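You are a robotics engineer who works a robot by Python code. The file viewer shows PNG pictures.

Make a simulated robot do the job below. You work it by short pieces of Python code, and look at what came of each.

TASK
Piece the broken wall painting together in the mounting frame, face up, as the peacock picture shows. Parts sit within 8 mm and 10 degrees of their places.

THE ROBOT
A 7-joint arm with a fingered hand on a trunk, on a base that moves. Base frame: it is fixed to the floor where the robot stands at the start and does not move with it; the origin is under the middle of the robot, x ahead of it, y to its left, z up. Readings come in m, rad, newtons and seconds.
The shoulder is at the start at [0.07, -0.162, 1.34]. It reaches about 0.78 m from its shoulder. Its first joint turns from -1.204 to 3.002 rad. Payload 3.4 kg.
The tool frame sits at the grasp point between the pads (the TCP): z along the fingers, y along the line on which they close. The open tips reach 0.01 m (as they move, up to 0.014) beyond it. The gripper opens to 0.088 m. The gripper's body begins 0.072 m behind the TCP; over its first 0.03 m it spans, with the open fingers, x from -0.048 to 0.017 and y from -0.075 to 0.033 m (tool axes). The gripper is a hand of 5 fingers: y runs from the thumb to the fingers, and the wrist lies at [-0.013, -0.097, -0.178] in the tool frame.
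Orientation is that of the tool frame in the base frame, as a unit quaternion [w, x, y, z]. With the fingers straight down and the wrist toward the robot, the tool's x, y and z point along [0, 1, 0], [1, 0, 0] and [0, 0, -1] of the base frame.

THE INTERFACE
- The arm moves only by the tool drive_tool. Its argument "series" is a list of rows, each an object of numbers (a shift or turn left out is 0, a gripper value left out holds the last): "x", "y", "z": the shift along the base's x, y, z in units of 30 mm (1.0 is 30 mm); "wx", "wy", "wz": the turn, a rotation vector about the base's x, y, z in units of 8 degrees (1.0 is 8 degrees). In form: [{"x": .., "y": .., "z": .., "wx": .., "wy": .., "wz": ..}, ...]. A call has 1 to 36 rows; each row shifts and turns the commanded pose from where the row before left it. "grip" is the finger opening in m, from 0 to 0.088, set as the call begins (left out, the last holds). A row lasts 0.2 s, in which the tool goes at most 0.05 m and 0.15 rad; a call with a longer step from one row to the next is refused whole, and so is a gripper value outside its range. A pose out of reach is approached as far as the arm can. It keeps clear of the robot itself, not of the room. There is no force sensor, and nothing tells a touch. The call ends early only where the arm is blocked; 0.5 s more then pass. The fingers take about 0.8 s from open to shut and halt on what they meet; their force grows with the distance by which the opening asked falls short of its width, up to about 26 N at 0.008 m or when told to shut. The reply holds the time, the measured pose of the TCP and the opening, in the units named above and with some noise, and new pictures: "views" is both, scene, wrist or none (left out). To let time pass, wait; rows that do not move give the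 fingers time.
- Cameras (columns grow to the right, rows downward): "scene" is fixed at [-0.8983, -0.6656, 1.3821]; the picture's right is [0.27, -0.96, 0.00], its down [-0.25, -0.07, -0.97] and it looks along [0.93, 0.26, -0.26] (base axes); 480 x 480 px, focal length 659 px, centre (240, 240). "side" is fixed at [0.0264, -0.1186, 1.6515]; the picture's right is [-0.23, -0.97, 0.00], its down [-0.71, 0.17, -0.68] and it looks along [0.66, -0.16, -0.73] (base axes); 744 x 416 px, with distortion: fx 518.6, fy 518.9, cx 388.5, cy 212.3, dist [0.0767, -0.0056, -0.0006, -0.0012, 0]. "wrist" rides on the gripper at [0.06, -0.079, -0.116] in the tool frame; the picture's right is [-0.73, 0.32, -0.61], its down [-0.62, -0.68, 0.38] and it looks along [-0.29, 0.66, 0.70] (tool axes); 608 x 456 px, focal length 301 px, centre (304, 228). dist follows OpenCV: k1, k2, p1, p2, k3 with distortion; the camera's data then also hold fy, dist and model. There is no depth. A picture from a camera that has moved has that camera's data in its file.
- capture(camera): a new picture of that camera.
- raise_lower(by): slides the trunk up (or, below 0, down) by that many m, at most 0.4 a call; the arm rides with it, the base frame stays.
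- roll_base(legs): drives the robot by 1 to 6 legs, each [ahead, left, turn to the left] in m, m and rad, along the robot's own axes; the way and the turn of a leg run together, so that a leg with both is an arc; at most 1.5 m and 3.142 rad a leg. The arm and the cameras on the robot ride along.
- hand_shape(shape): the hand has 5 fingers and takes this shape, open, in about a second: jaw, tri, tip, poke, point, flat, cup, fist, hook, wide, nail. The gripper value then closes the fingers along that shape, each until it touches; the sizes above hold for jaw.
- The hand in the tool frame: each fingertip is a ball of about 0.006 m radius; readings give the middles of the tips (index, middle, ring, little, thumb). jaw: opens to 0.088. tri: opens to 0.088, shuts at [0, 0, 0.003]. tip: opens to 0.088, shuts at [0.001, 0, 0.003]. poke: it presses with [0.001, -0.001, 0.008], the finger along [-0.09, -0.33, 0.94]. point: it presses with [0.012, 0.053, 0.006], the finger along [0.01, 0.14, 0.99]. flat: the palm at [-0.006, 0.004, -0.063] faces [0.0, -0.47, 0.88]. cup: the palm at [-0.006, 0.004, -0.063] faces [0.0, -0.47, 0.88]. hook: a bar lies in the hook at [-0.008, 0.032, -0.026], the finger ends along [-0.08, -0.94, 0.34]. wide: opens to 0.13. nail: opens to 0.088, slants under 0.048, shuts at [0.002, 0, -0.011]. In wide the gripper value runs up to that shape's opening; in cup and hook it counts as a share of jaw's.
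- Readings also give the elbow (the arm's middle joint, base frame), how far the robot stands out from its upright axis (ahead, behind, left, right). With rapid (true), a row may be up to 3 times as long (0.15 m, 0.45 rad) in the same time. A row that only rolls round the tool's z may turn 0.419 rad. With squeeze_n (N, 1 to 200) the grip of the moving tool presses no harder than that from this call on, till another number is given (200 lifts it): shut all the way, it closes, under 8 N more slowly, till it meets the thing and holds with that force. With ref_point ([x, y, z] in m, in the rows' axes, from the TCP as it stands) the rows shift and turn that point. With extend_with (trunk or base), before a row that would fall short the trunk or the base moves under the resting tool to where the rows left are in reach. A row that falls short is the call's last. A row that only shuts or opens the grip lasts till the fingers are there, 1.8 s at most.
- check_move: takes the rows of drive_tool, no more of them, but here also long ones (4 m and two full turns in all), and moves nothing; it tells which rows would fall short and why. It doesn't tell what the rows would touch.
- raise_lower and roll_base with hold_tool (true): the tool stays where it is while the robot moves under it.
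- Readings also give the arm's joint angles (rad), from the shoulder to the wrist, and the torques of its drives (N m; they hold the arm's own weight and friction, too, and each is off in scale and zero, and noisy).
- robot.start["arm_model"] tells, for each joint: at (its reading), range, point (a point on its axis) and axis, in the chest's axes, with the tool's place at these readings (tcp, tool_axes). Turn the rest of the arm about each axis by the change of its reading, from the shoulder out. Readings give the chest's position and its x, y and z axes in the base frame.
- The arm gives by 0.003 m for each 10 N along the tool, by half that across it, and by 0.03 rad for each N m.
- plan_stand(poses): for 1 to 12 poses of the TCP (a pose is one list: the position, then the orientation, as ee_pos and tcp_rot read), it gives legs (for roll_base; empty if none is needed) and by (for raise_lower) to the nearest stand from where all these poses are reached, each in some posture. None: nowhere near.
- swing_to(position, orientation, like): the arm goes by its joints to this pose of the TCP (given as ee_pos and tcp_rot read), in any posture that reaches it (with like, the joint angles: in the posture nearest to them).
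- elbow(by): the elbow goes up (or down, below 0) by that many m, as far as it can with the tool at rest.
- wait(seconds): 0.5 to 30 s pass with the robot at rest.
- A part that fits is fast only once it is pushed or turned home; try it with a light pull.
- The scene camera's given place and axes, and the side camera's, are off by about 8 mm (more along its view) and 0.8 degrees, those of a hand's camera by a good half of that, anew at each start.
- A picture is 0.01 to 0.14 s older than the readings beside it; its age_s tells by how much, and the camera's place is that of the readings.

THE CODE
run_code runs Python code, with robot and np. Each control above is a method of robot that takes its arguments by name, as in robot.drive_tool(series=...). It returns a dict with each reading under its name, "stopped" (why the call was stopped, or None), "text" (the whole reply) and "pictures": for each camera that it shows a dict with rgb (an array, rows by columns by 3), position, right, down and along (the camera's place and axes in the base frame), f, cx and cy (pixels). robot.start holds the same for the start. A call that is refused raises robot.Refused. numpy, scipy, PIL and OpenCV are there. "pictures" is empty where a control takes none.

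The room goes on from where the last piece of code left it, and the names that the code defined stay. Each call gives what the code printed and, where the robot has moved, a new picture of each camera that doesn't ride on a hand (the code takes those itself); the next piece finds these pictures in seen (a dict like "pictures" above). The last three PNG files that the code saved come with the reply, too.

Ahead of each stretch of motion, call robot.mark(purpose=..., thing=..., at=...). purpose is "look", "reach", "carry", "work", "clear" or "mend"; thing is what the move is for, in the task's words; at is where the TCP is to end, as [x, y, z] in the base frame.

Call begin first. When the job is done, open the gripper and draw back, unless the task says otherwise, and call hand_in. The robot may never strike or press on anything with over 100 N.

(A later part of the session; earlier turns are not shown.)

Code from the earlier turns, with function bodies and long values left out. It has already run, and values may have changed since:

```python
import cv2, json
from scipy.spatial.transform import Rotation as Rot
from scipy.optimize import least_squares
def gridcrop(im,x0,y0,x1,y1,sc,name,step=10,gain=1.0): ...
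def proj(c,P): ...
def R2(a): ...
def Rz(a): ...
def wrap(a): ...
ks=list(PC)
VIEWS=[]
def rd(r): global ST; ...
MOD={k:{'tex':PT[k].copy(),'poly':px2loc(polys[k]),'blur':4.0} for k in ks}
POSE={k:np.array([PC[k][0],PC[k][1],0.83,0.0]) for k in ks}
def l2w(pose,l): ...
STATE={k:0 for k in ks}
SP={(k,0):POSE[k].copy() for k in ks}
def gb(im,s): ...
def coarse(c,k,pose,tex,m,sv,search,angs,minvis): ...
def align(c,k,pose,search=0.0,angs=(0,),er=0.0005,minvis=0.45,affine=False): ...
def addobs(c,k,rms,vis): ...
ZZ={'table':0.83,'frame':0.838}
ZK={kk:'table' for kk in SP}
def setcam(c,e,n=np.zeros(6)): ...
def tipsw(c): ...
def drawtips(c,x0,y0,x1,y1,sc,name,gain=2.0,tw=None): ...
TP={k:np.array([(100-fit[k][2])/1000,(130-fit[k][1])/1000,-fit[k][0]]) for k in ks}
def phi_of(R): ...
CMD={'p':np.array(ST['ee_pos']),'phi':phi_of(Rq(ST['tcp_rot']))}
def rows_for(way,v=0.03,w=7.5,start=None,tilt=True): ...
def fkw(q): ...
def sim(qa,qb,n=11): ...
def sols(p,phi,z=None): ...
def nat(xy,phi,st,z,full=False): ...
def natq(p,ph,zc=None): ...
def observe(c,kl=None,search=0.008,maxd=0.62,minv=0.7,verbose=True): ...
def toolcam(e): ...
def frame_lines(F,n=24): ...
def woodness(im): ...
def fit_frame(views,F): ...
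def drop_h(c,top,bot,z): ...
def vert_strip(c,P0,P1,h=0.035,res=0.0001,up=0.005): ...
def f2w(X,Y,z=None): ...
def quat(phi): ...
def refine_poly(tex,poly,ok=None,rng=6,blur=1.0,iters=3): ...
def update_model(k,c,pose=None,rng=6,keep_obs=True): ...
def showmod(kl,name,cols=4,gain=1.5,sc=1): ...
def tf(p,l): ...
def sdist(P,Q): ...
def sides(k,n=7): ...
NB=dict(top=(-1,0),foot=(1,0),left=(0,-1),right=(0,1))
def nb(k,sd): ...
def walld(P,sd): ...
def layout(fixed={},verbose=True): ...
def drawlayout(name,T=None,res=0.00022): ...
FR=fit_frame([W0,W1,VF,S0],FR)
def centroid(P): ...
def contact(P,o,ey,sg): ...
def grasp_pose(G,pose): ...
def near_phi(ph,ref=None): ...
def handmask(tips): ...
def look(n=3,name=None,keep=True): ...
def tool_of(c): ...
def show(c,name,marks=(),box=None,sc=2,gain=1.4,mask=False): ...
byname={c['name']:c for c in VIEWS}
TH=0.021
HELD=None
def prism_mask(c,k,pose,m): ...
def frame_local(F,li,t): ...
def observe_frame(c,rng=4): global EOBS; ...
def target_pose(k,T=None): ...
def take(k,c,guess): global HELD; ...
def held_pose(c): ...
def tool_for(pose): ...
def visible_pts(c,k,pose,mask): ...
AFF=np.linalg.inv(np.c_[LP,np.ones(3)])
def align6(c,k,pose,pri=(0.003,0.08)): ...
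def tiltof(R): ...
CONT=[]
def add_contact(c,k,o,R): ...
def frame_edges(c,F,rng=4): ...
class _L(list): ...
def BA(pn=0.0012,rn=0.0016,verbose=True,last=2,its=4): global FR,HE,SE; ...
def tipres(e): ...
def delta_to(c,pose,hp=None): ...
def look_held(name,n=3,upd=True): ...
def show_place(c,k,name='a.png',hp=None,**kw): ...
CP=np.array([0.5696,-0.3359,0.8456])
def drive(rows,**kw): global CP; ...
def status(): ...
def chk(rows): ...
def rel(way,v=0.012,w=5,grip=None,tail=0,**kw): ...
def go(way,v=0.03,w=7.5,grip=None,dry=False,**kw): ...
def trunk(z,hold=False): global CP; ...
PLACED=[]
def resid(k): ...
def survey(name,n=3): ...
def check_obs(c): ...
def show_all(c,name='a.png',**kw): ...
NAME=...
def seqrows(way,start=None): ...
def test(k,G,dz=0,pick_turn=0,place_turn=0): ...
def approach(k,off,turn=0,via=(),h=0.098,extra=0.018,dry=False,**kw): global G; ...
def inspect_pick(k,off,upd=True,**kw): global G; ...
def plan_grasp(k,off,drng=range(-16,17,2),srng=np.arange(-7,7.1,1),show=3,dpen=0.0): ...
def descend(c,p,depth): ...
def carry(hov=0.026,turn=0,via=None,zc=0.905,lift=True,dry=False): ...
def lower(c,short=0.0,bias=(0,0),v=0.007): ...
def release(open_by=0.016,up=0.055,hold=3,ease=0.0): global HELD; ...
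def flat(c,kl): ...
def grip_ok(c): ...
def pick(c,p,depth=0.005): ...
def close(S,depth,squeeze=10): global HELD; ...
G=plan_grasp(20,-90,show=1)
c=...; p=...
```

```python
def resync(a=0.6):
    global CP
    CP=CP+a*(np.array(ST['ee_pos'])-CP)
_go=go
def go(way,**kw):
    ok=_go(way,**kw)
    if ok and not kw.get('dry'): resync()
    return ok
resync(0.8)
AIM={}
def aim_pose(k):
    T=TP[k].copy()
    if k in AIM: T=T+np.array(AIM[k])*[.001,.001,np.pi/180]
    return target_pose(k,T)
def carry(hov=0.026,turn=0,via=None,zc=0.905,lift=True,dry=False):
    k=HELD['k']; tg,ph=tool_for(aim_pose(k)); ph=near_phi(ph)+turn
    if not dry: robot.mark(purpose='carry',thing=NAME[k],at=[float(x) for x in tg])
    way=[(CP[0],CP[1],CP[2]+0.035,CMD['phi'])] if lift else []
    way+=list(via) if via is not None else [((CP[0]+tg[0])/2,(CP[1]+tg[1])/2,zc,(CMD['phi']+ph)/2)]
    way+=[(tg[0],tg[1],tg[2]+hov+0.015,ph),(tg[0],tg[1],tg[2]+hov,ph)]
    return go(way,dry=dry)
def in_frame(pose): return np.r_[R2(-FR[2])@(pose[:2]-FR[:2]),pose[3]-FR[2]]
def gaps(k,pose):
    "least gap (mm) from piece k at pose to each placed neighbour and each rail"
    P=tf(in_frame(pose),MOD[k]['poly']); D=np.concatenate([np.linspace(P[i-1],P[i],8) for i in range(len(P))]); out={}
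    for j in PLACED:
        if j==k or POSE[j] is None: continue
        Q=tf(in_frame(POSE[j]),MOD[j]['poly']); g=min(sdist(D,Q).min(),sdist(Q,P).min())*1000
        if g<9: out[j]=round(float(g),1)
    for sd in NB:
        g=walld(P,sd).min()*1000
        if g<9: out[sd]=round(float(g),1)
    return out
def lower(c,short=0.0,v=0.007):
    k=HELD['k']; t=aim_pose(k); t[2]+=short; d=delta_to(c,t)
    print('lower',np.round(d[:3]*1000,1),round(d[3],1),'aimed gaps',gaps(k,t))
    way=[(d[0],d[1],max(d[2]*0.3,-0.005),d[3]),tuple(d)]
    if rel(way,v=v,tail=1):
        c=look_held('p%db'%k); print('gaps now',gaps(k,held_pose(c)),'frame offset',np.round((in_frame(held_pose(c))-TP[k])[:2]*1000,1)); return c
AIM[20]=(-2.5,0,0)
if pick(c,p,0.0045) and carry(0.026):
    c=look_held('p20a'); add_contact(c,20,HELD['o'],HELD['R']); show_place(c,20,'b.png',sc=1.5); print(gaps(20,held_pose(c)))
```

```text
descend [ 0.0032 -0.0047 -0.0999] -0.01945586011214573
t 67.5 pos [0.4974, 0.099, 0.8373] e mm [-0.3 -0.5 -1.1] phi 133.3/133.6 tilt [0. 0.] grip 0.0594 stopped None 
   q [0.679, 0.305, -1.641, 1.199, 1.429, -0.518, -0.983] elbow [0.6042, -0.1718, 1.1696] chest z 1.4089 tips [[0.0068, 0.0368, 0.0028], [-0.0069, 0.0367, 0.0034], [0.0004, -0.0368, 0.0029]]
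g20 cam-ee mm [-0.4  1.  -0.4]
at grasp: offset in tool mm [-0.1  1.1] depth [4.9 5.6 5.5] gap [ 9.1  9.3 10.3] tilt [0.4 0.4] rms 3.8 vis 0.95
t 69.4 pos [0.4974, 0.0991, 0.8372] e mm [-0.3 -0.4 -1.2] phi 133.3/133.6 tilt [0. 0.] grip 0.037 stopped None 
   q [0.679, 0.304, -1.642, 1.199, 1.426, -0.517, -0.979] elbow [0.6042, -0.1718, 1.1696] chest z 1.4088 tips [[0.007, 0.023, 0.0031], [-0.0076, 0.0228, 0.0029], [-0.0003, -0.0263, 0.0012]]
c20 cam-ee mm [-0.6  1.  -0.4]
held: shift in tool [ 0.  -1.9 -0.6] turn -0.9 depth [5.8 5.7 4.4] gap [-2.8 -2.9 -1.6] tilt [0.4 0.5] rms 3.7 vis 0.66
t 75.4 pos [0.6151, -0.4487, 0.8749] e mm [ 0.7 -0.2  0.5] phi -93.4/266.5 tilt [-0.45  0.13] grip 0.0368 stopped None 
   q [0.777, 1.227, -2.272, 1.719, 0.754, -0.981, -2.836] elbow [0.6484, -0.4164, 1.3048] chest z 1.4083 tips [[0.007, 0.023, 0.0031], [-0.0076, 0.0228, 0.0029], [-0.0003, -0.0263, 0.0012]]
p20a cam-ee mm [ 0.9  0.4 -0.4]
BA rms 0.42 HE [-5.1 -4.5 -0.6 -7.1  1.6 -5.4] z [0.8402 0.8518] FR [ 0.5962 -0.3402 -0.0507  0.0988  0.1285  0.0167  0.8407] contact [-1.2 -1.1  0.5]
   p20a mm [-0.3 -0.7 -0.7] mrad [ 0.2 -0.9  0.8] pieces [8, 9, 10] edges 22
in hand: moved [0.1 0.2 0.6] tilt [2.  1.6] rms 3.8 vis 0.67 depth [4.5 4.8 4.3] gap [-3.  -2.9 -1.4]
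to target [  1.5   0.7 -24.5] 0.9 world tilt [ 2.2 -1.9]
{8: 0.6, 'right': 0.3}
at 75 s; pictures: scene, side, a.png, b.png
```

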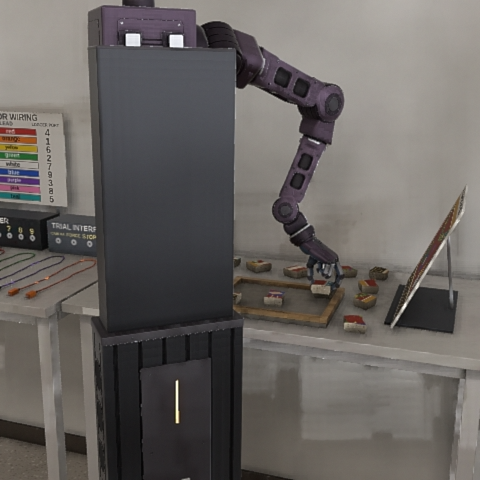

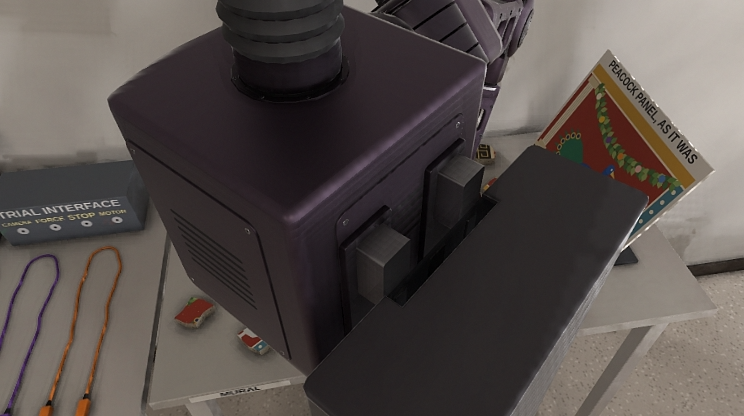

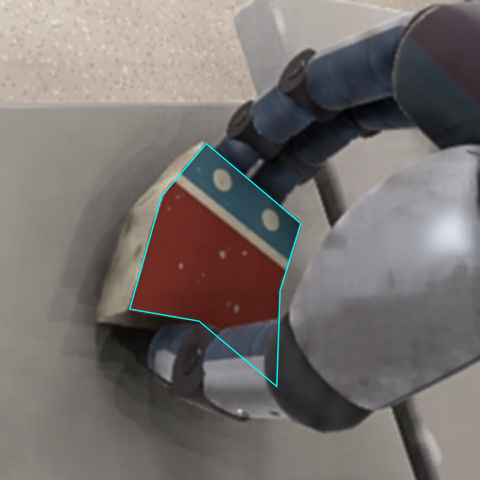

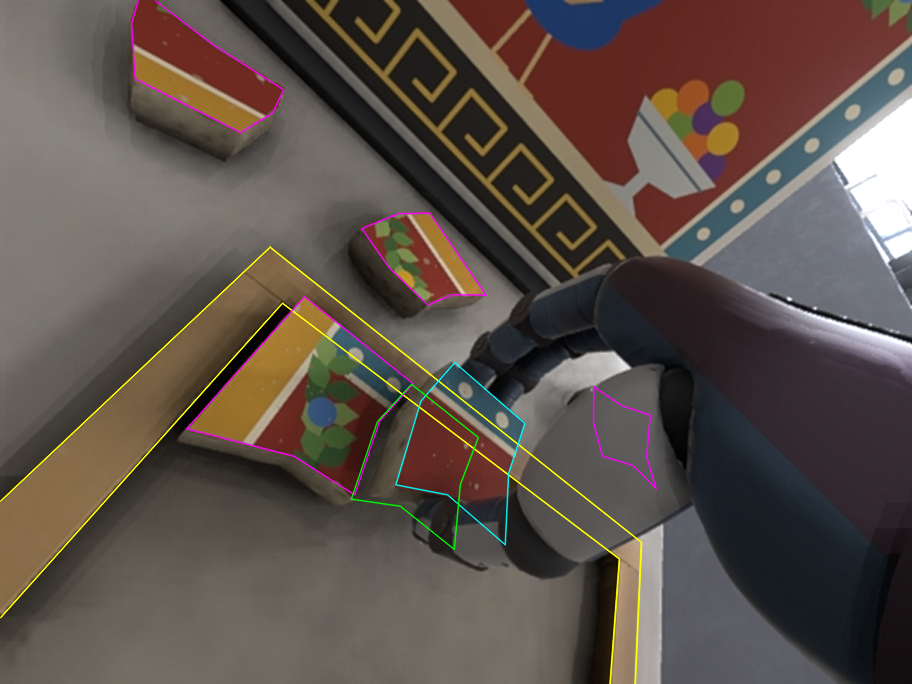

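```python
c=lower(c,0.0); show_place(c,20,box=(100,130,450,430),sc=3)
```

```text
lower [ -0.9   0.8 -24.5] 0.9 aimed gaps {8: 1.8, 'right': 1.3}
t 76.6 pos [0.6145, -0.4482, 0.8521] e mm [ 0.5 -0.4  1.9] phi -92.9/267.5 tilt [-0.34  0.01] grip 0.0368 stopped None 
   q [0.719, 1.15, -2.269, 1.621, 0.757, -0.93, -2.813] elbow [0.6475, -0.3994, 1.2838] chest z 1.4069 tips [[0.007, 0.023, 0.0031], [-0.0076, 0.0228, 0.0029], [-0.0003, -0.0263, 0.0012]]
p20b cam-ee mm [-1.4  0.3 -0.2]
BA rms 0.42 HE [-5.1 -4.5 -0.8 -7.   1.7 -5.6] z [0.8404 0.852 ] FR [ 0.596  -0.3402 -0.0509  0.0988  0.1285  0.0167  0.8409] contact [-0.6 -0.5  1.1 -2.4]
   p20b mm [ 0.1 -1.  -0.4] mrad [-0.   1.6  0.8] pieces [8, 9, 10] edges 20
in hand: moved [-0.9  0.8  1.8] tilt [ 2.6 -0. ] rms 3.9 vis 0.67 depth [3.4 3.9 1.8] gap [-4.  -3.8 -0.5]
to target [ 3.6  1.4 -0.1] 0.4 world tilt [ 2.9 -0.2]
gaps now {8: 2.8, 'right': -0.4} frame offset [-3.5 -1.5]
at 77 s; pictures: scene, side, a.png
```

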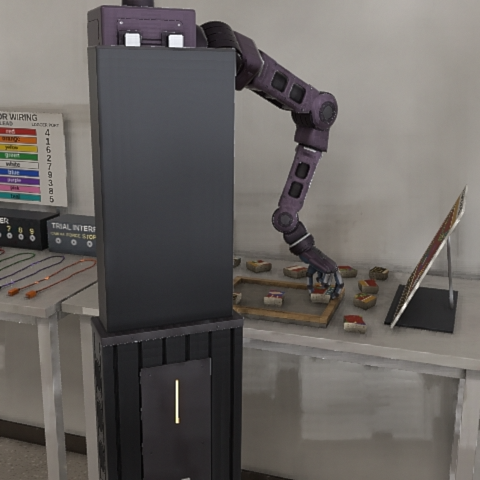

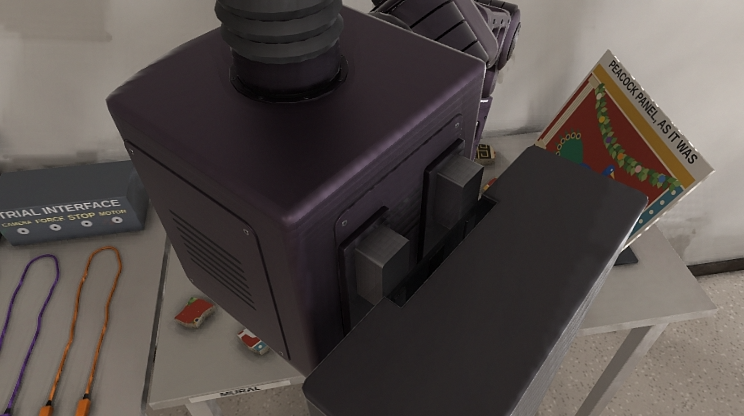

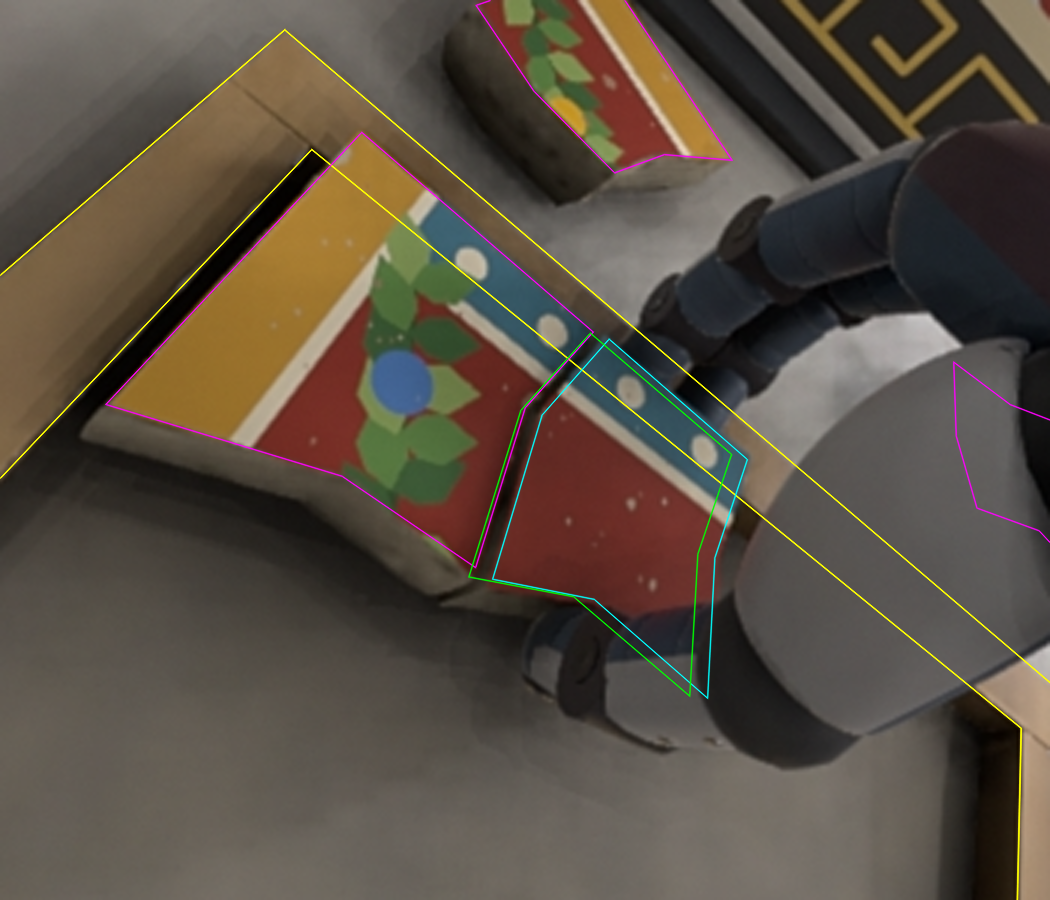

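```python
def align6(c,k,pose,pri=(0.003,0.08),touch=False):
    keep=c['hmask']; c['hmask']=c.get('handonly',keep)
    p,rms,vis=align(c,k,pose,search=0.003,angs=(-3,0,3),minvis=0.25,affine=True)
    L=visible_pts(c,k,p,c['hmask']); uv=proj(c,np.c_[L,np.ones(len(L))]@AFF@align.pts); c['hmask']=keep
    tp,tR=tool_of(c); TW=tp+c['tips'][[0,1,4]]@tR.T
    def f(x):
        R=Rot.from_rotvec([x[4],x[5],0]).as_matrix()@Rz(x[3]); ex=[]
        if touch:
            g=sdist(((TW-x[:3])@R)[:,:2],MOD[k]['poly']); ex=[((g[0]+g[1])/2-g[2])/0.0007]
        return np.r_[((proj(c,np.c_[L,np.zeros(len(L))]@R.T+x[:3])-uv)/0.2/np.sqrt(len(L)/6)).ravel(),(x[2]-pose[2])/pri[0],x[4:]/pri[1],ex]
    x=least_squares(f,np.r_[p,0,0],x_scale=[.001,.001,.001,.02,.02,.02]).x
    R=Rot.from_rotvec([x[4],x[5],0]).as_matrix()@Rz(x[3])
    return tR.T@(x[:3]-tp),tR.T@R,rms,vis
def look_held(name,n=3,upd=True):
    c=look(n,name); k=HELD['k']; c['handonly']=c['hmask'].copy(); m=np.zeros_like(c['hmask']); prism_mask(c,k,held_pose(c),m); c['hmask']=c['hmask']|cv2.dilate(m,np.ones((9,9),np.uint8))
    observe(c,search=0.005,minv=0.5,verbose=False); observe_frame(c,5); BA(verbose=False,its=3); observe_frame(c,3.5); BA(last=1,its=2); check_obs(c)
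    o,R,rms,vis=align6(c,k,held_pose(c),pri=(0.001,0.05),touch=True); tips=(c['tips'][[0,1,4]]-o)@R
    print('in hand: moved',np.round((o-HELD['o'])*1000,1),'tilt',tiltof(R),'rms %.1f vis %.2f'%(rms,vis),'depth',np.round(-tips[:,2]*1000,1),'gap',np.round(sdist(tips[:,:2],MOD[k]['poly'])*1000-6,1))
    if upd: HELD['o'],HELD['R']=o,R
    report_held(c); return c
def report_held(c):
    k=HELD['k']; tp,tR=tool_of(c); hp=held_pose(c); f_=in_frame(hp)-TP[k]
    print('held piece: offset from place X,Y',np.round(f_[:2]*1000,1),'yaw %.1f'%wrap(np.degrees(f_[2])),'above seat %.1f'%((hp[2]-ZZ['frame'])*1000),'world tilt',tiltof(tR@HELD['R']),'gaps',gaps(k,hp))
CONT.pop()
BA(verbose=False)
HELD['o']=HELD['o']+[0.0009,-0.0008,-0.0018]
o,R,_,_=align6(c,20,held_pose(c),pri=(0.001,0.05),touch=True); HELD['o'],HELD['R']=o,R; report_held(c)
def slide(dX,dY,dz=0,dphi=0,moved=(),name=None):
    d=R2(FR[2])@np.array([dX,dY])/1000
    rel([(d[0],d[1],dz/1000,dphi)],v=0.004,tail=2)
    for j in moved: newstate(j)
    return look_held(name or 'p%dc'%HELD['k'])
def newstate(j):
    STATE[j]+=1; SP[(j,STATE[j])]=POSE[j].copy(); ZK[(j,STATE[j])]=ZK[(j,STATE[j]-1)]
robot.mark(purpose='work',thing='push the upper right corner fragment home',at=[float(x) for x in CP+[0.005,0,-0.001]])
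c=slide(5.0,0.3,-1.0,moved=[8]); print({k:resid(k) for k in PLACED}); show_place(c,20,box=(100,130,450,430),sc=3)
```

```text
held piece: offset from place X,Y [-2.7 -0.6] yaw -0.3 above seat 1.6 world tilt [ 2.2 -0.8] gaps {8: 2.1, 'right': 0.6}
t 77.7 pos [0.6166, -0.4481, 0.8528] e mm [-2.4 -0.3  3.6] phi -92.9/267.5 tilt [-0.24 -0.34] grip 0.037 stopped None 
   q [0.724, 1.145, -2.269, 1.606, 0.778, -0.93, -2.834] elbow [0.6474, -0.4022, 1.2869] chest z 1.4068 tips [[0.007, 0.023, 0.0031], [-0.0076, 0.0228, 0.0029], [-0.0003, -0.0263, 0.0012]]
p20c cam-ee mm [-0.4 -2.  -1.4]
BA rms 0.42 HE [-5.1 -4.6 -0.6 -7.   1.7 -5.6] z [0.8403 0.8519] FR [ 0.596  -0.3401 -0.0509  0.0988  0.1285  0.0167  0.8408] contact [-1.2 -1.1  0.5]
   p20c mm [ 0.9 -0.3 -1.3] mrad [-0.1  0.7  0.5] pieces [8, 9, 10] edges 21
in hand: moved [-0.3 -0.1  0.3] tilt [2.3 0.3] rms 3.9 vis 0.68 depth [4.3 4.7 3. ] gap [-3.1 -2.9 -1.4]
held piece: offset from place X,Y [-0.4 -1.1] yaw -0.9 above seat 0.8 world tilt [ 2.6 -0. ] gaps {8: 2.1, 'right': -0.0}
{14: (0.3, -0.8, 0.4), 19: (2.3, 0.0, 0.6), 8: (-0.3, -1.1, -0.5)}
at 78 s; pictures: scene, side, a.png
```

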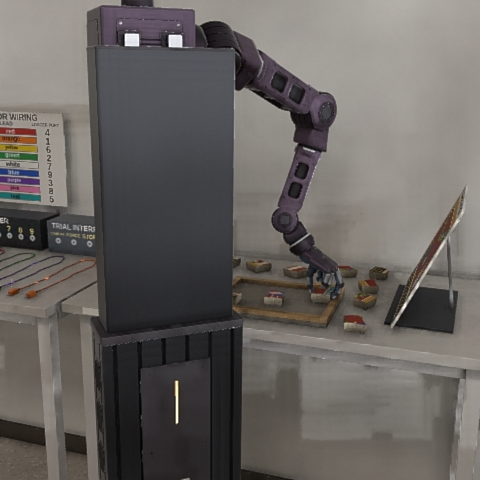

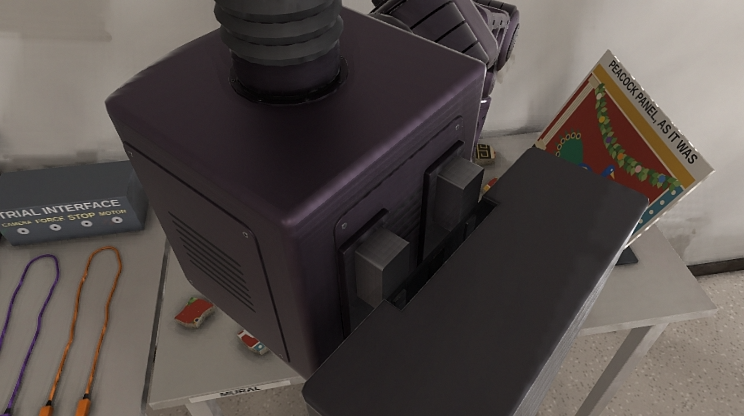

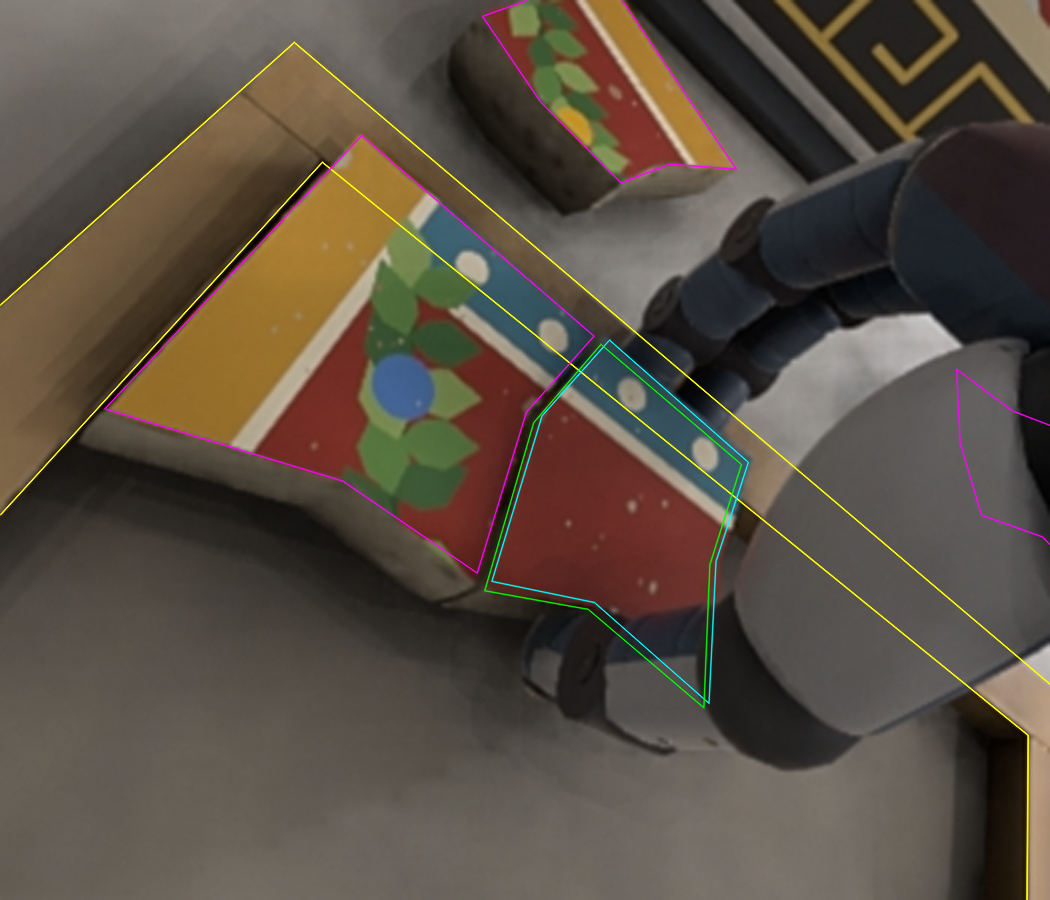

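```python
cz=look(10,'z',keep=False)
gridcrop(cz['rgb'],220,225,330,345,10,'a.png',gain=3.0)
def prism_marks(k,pose,R=None):
    T=l2w(pose,MOD[k]['poly']); n=np.array([0,0,1.]) if R is None else R[:,2]
    return [(T,(0,255,255))]+[(np.array([t,t-n*TH]),(0,255,0)) for t in T]+[(T-n*TH,(255,0,255))]
v=byname['p19a'] if 'p19a' in byname else [x for x in VIEWS if x['name']=='p19a'][0]
show(v,'b.png',prism_marks(15,POSE[15])+prism_marks(13,POSE[13]),box=(110,0,310,120),sc=7,gain=1.8)
v=[x for x in VIEWS if x['name']=='g14b'][0]
show(v,'c.png',prism_marks(17,POSE[17]),box=(105,15,255,150),sc=7,gain=1.8)
print(ST['joint torques'])
```

```text
z cam-ee mm [-0.3 -2.  -1.5]
[4.68, 5.93, 1.07, -0.44, -0.51, 0.19, -0.02]
at 78 s; pictures: a.png, b.png, c.png
```

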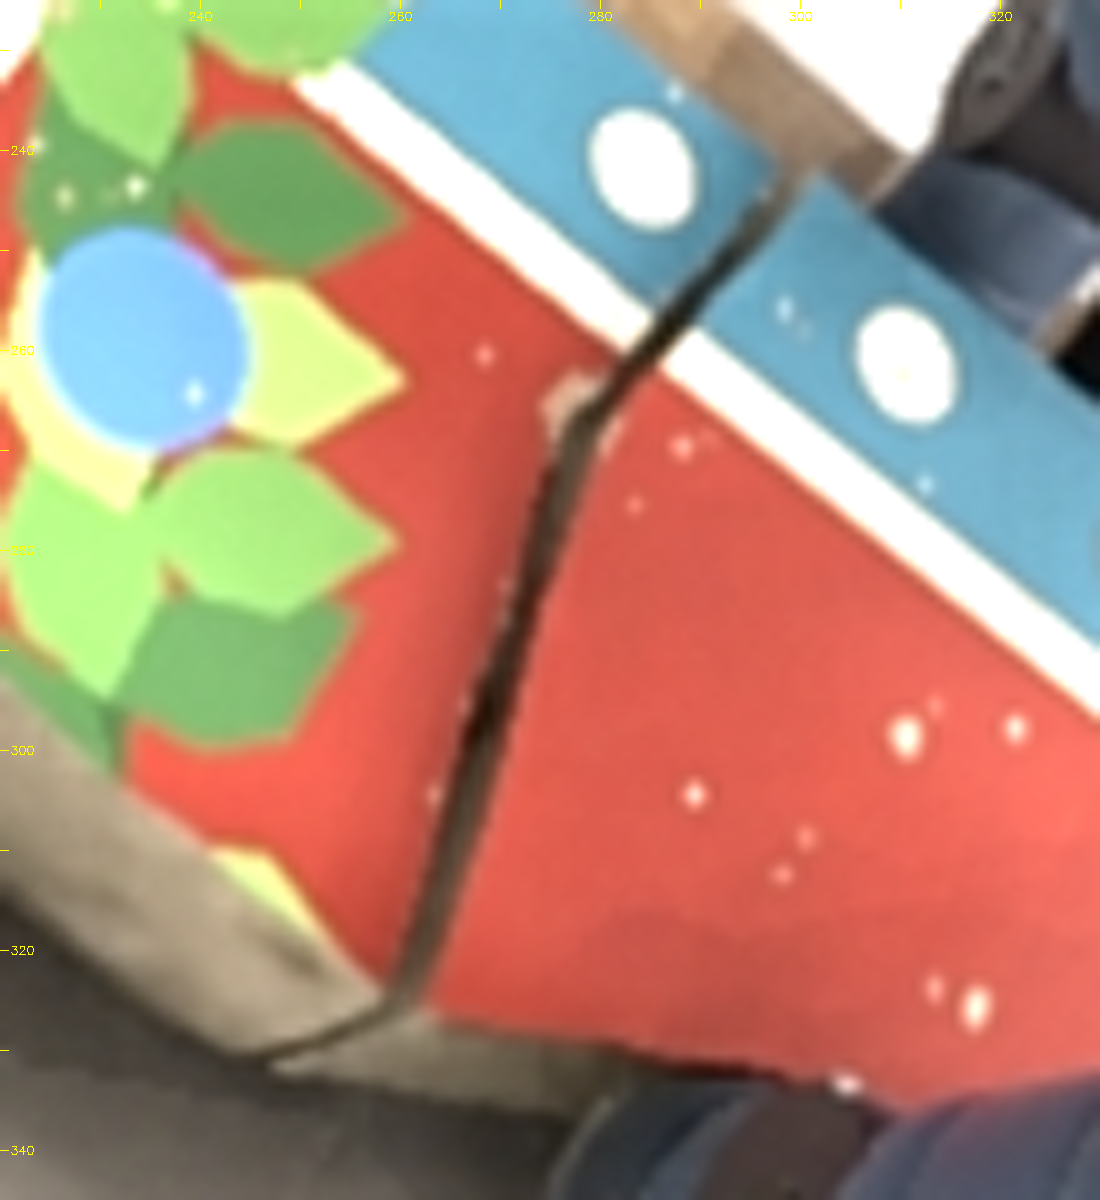

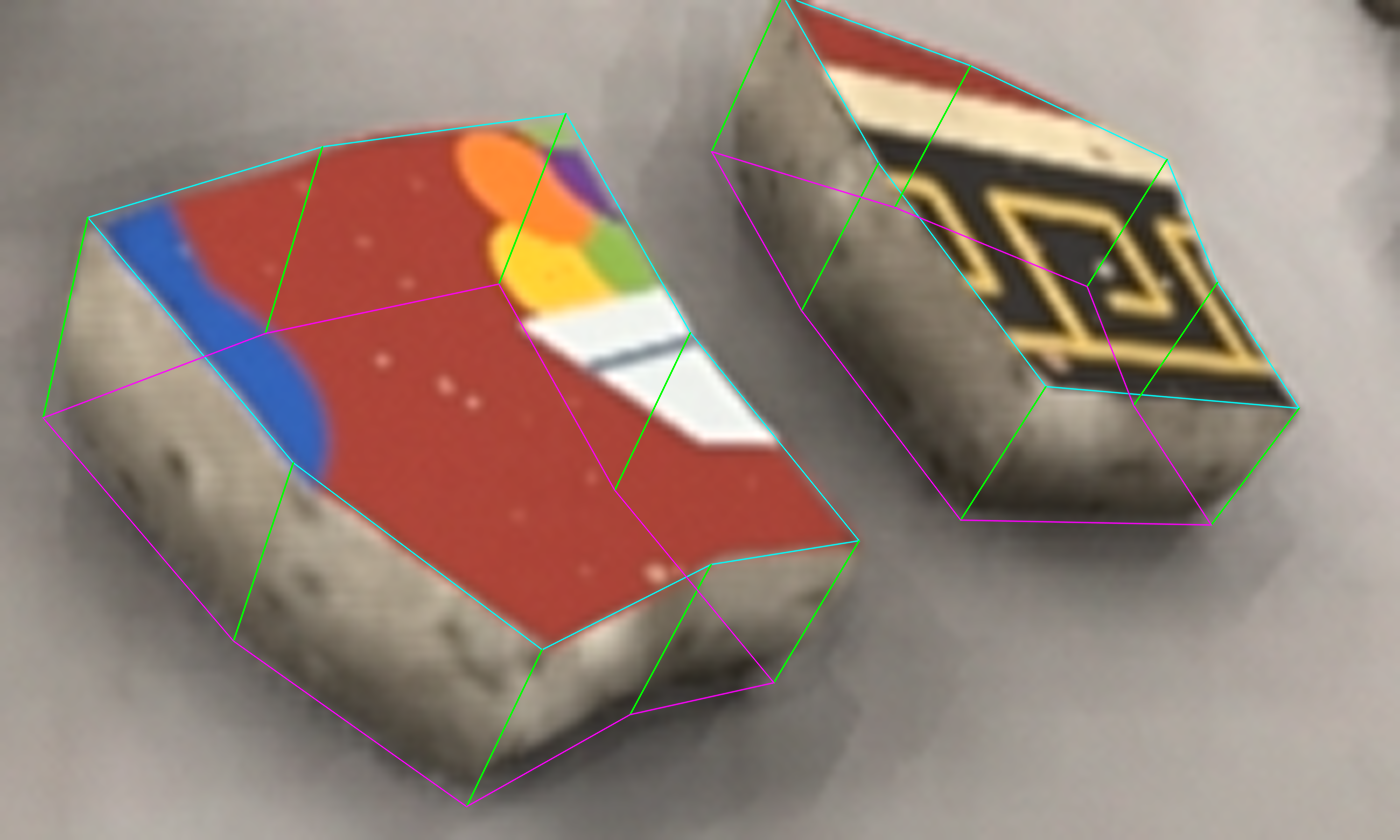

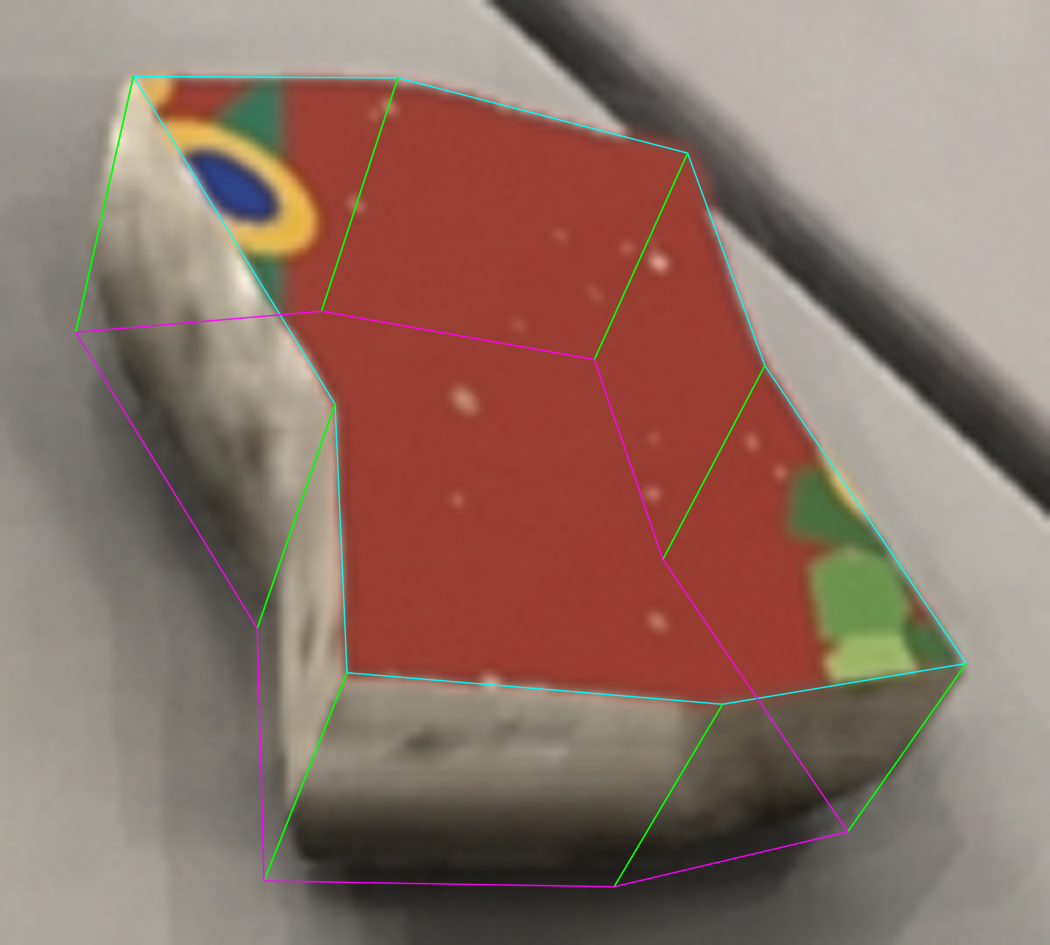

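```python
def release(open_by=0.016,up=0.055,hold=3,ease=0.0,side=(0,0)):
    global HELD
    k=HELD['k']; c=VIEWS[-1]; hp=held_pose(c); hp[2]=ZZ['frame']
    robot.mark(purpose='clear',thing=NAME[k],at=[float(x) for x in CP+[0,0,up]])
    rows,_=rows_for([(0,0,up-ease,0)],0.022,5,start=np.zeros(4))
    if not chk(rows): return None
    drive([{'z':float(ease/0.03),'x':side[0]/0.03,'y':side[1]/0.03}]+[{}]*(hold-1)+rows,grip=float(ST['grip_width']+open_by)); resync(); status()
    HELD=None; POSE[k]=hp; SP[(k,STATE[k])]=hp.copy(); ZK[(k,STATE[k])]='frame'; PLACED.append(k)
    c=survey('r%d'%k); flat(c,[k]); print('gaps',gaps(k,POSE[k])); return c
newstate(8)
c=release(ease=0.001,side=(-0.001,0),up=0.05); show_all(c,sc=1.5)
G=plan_grasp(18,-90,show=1); test(18,G)
```

```text
t 79.7 pos [0.6178, -0.4488, 0.9013] e mm [-0.1 -0.4  0.8] phi -92.7/267.5 tilt [-0.34  0.12] grip 0.0529 stopped None 
   q [0.827, 1.318, -2.264, 1.82, 0.73, -1.047, -2.88] elbow [0.6479, -0.4314, 1.3289] chest z 1.4069 tips [[0.0072, 0.0336, 0.0033], [-0.0068, 0.0334, 0.0033], [0.0004, -0.0334, 0.0019]]
r20 cam-ee mm [-0.  -0.1 -1.8]
BA rms 0.42 HE [-5.1 -4.6 -0.6 -6.9  1.7 -5.7] z [0.8404 0.8519] FR [ 0.596  -0.3401 -0.0509  0.0988  0.1285  0.0166  0.8409] contact [-1.2 -1.1  0.4]
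   r20 mm [ 0.5 -0.9 -0.8] mrad [0.5 0.8 1. ] pieces [8, 9, 10, 20] edges 34
placed: {14: (0.3, -0.8, 0.4), 19: (2.3, 0.0, 0.6), 8: (0.5, -0.9, -0.4), 20: (0.5, 1.8, 1.5)}
  piece 20 dz mm -0.3 tilt [ 0.4 -0.2] rms 2.2 vis 0.91
gaps {8: 1.6, 'right': 3.2}
cost 0.95 d 0 s -1 width 51.7 (-1, -1, -6) 0.2
18 phi 267 -> 212 -> 267 every row is in reach
at 80 s; pictures: scene, side, a.png
```

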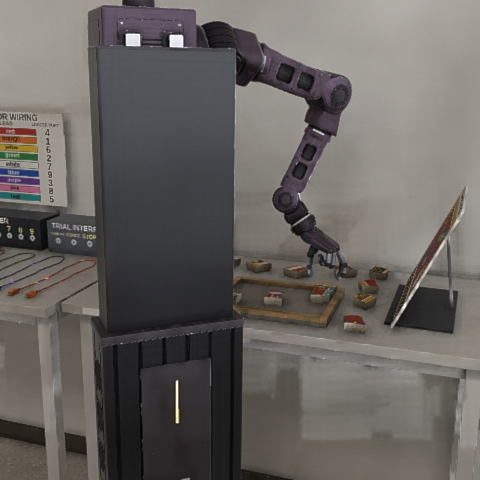

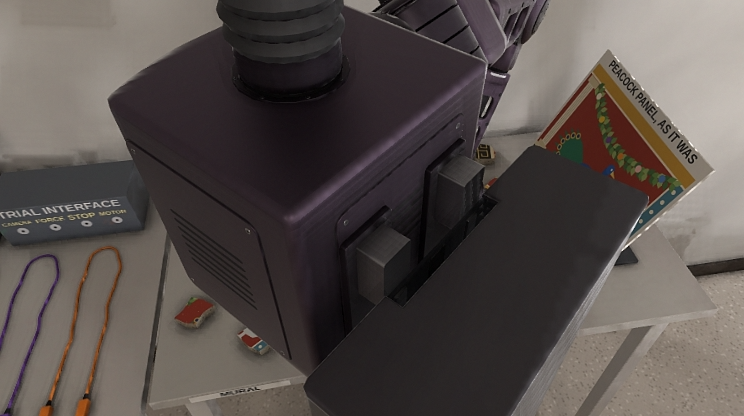

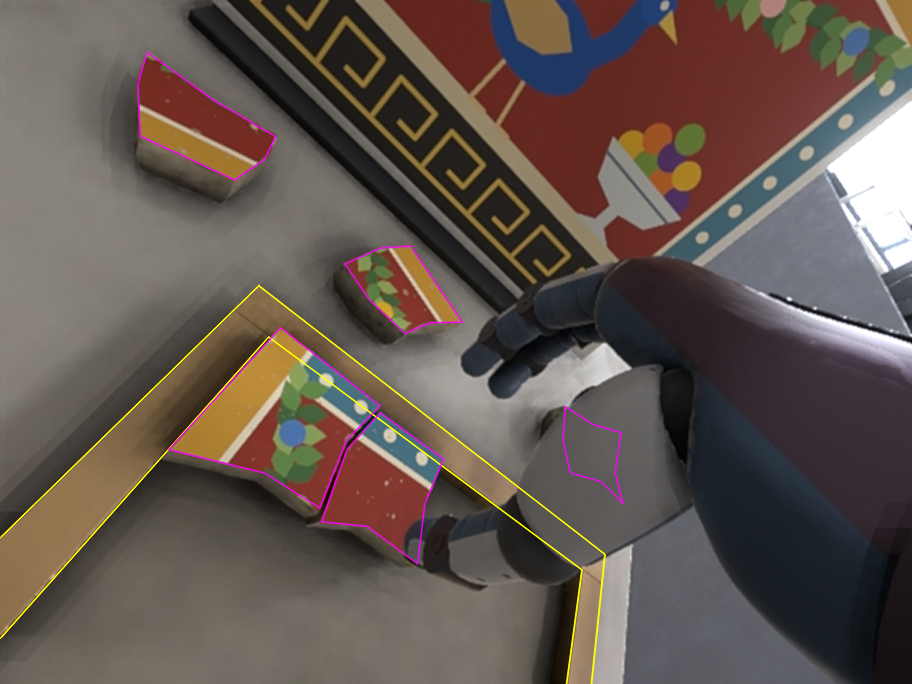

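```python
if approach(18,-90): c,p=inspect_pick(18,-90); test(18,G)
```

```text
cost 0.95 d 0 s -1 width 51.7 (-1, -1, -6) 0.2
t 83.9 pos [0.5196, -0.0084, 0.9363] e mm [-0.4  0.8 -2.1] phi -147.9/212.3 tilt [-0.3   0.17] grip 0.0676 stopped None 
   q [1.056, 0.394, -1.918, 1.545, 1.737, -1.22, -1.962] elbow [0.6737, -0.1556, 1.2533] chest z 1.4083 tips [[0.0072, 0.0404, 0.0033], [-0.007, 0.041, 0.0026], [-0.0007, -0.041, 0.0021]]
h18 cam-ee mm [-1.3 -1.1  0. ]
BA rms 0.42 HE [-5.1 -4.6 -0.6 -6.9  1.8 -5.6] z [0.8403 0.8521] FR [ 0.596  -0.3402 -0.0509  0.0988  0.1285  0.0166  0.8408] contact [-1.3 -1.1  0.4]
   h18 mm [-0.2  0.9  0.5] mrad [-0.9 -0.1 -1.1] pieces [15, 16, 18, 19] edges 15
misfits {15: (array([-0.3,  0.3]), np.float64(2.1), 2.8, np.float64(0.52))}
placed: {14: (0.2, -0.9, 0.4), 19: (2.1, 0.1, 0.6), 8: (0.6, -0.8, -0.4), 20: (0.5, 1.9, 1.5)}
vis 1.0 rms 9.5769044696785
cost 2.36 d 0 s -3 width 52.1 (-1, -1, -8) 0.3
cost 2.50 d 0 s -4 width 52.1 (-1, -1, -5) 0.3
clearance to others mm 21.8 to itself [8.2 8.5 8.3]
18 phi 212 -> 212 -> 267 every row is in reach
at 84 s; pictures: scene, side, a.png, b.png
```

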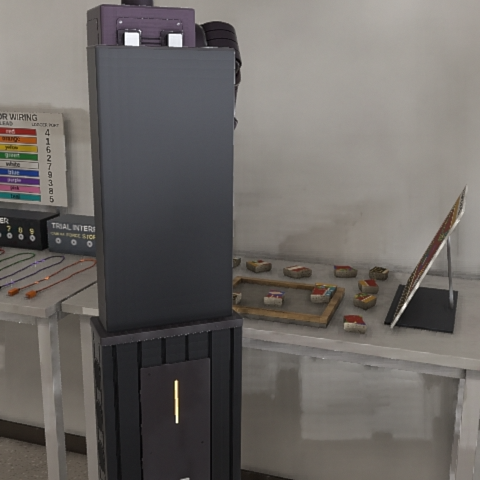

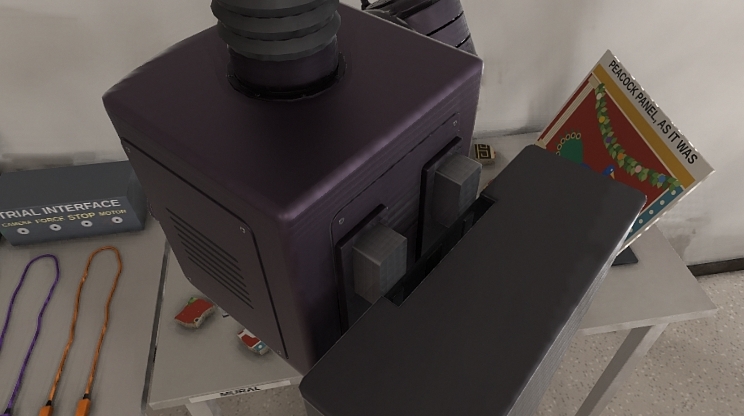

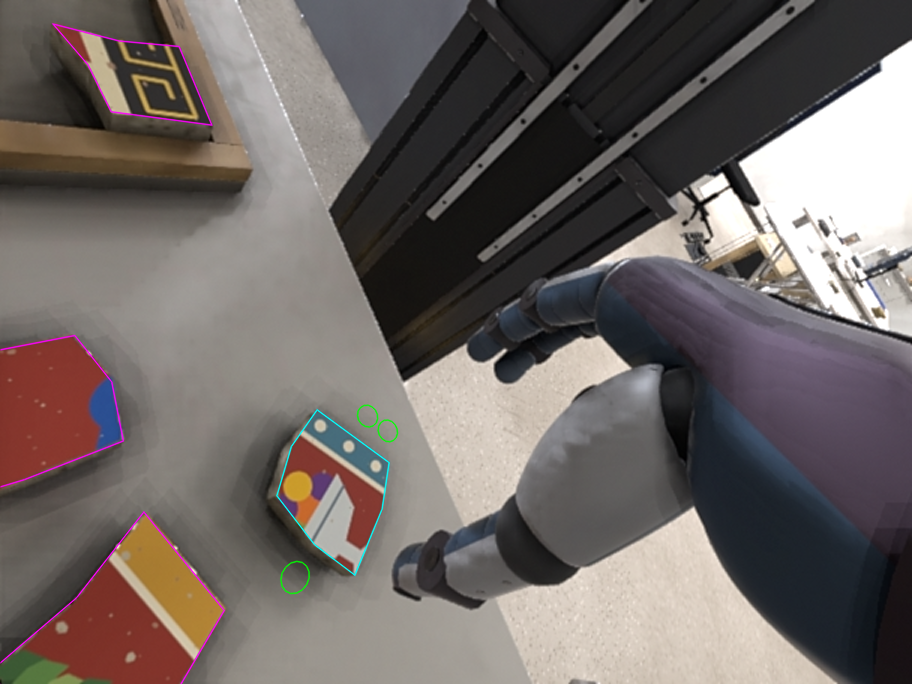

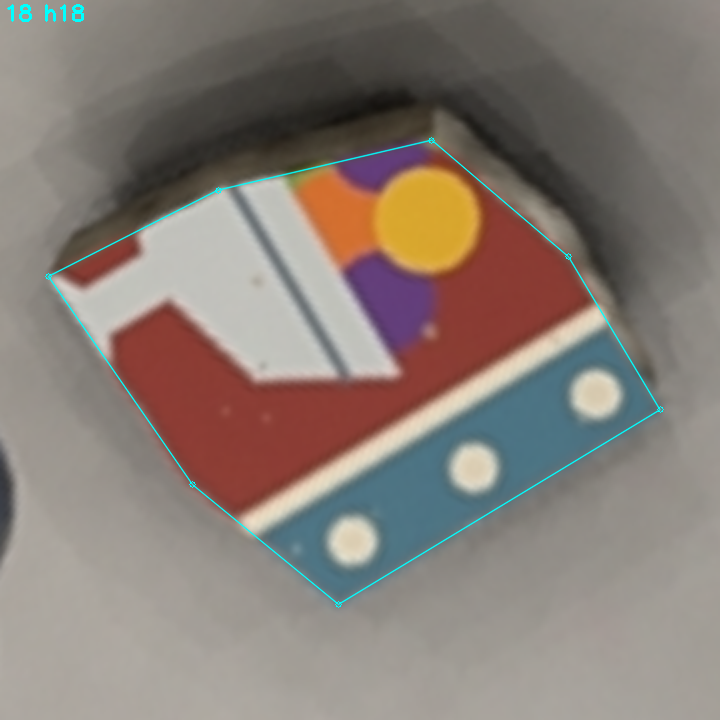

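```python
old={k:TP[k].copy() for k in ks}; layout(); print({k:tuple(np.round((TP[k]-old[k])*[1000,1000,57.3],1).tolist()) for k in ks}); print({k:resid(k) for k in PLACED})
print(gaps(18,target_pose(18)))
AIM[18]=(0,-0.4,0)
if pick(c,p,0.0045) and carry(0.026):
    c=look_held('p18a'); show_place(c,18,'b.png',sc=1.5)
```

```text
gap [2.4067 1.5968] rms 0.47612168042541914
{1: (0.0, -0.0, 0.1), 2: (0.0, -0.0, 0.1), 3: (0.1, 0.1, 0.0), 4: (-0.0, -0.1, -0.0), 5: (0.2, -0.1, -0.1), 6: (-0.1, 0.0, 0.1), 7: (0.1, -0.1, 0.1), 8: (-0.2, 0.0, -0.0), 9: (-0.1, 0.0, 0.1), 10: (-0.1, -0.0, -0.0), 11: (-0.0, 0.0, 0.4), 12: (0.1, -0.1, -0.0), 13: (0.1, -0.2, 0.1), 14: (0.0, 0.0, 0.1), 15: (-0.0, 0.1, 0.5), 16: (0.1, -0.2, -0.9), 17: (-0.0, -0.0, 0.0), 18: (0.2, -0.1, 0.4), 19: (0.2, -0.2, -0.1), 20: (-0.5, -0.0, 0.4)}
{14: (0.2, -1.0, 0.3), 19: (1.9, 0.3, 0.8), 8: (0.8, -0.9, -0.4), 20: (1.0, 1.9, 1.1)}
{20: 3.6, 'right': 1.5}
descend [ 0.0003  0.0005 -0.0983] 0.278620005634707
t 85.5 pos [0.5185, -0.0086, 0.8389] e mm [-1.6 -0.4  0.1] phi -147.4/212.5 tilt [-0.15  0.21] grip 0.0676 stopped None 
   q [0.843, 0.236, -1.901, 1.08, 1.709, -1.18, -2.239] elbow [0.6171, -0.1342, 1.1987] chest z 1.4084 tips [[0.0072, 0.0404, 0.0033], [-0.007, 0.041, 0.0026], [-0.0007, -0.041, 0.0021]]
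g18 cam-ee mm [-0.3 -0.8 -0.4]
at grasp: offset in tool mm [-0.3 -0.4] depth [4.8 4.1 3.5] gap [8.8 9.8 8.2] tilt [-0.  -0.1] rms 9.5 vis 0.91
t 87.4 pos [0.5187, -0.0088, 0.8393] e mm [-1.4 -0.6  0.5] phi -147.5/212.5 tilt [0.06 0.1 ] grip 0.0473 stopped None 
   q [0.845, 0.237, -1.902, 1.086, 1.707, -1.178, -2.236] elbow [0.6218, -0.1353, 1.1982] chest z 1.4083 tips [[0.0068, 0.028, 0.0029], [-0.007, 0.0278, 0.0033], [-0.0005, -0.0317, 0.002]]
c18 cam-ee mm [ 1.3 -1.  -2. ]
held: shift in tool [-0.1 -1.2 -0.1] turn -2.3 depth [4.6 4.9 3.3] gap [-2.2 -2.6 -1.8] tilt [-0.2 -0.3] rms 7.1 vis 0.73
t 92.2 pos [0.5658, -0.442, 0.8768] e mm [ 0.5 -0.5  0.2] phi -94.5/265.5 tilt [-0.57  0.14] grip 0.0471 stopped None 
   q [0.632, 1.216, -2.196, 1.827, 0.641, -1.058, -2.674] elbow [0.6386, -0.4208, 1.2928] chest z 1.4076 tips [[0.0068, 0.028, 0.0029], [-0.007, 0.0278, 0.0033], [-0.0005, -0.0317, 0.002]]
p18a cam-ee mm [-1.6 -1.2  0.8]
BA rms 0.42 HE [-5.1 -4.6 -0.6 -6.9  1.7 -5.6] z [0.8403 0.8521] FR [ 0.596  -0.3401 -0.051   0.0988  0.1285  0.0166  0.8409] contact [-1.3 -1.1  0.4]
   p18a mm [ 0.2 -0.6 -1.2] mrad [-0.   0.6 -0.4] pieces [8, 10, 20] edges 19
in hand: moved [-0.2 -0.4  0.4] tilt [-0.3 -0.2] rms 5.7 vis 0.73 depth [4.1 4.5 3. ] gap [-1.8 -2.3 -2. ]
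held piece: offset from place X,Y [-0.  -1.7] yaw 0.4 above seat 24.8 world tilt [0.2 0.1] gaps {20: 3.6, 'right': -0.0}
at 92 s; pictures: scene, side, a.png, b.png
```

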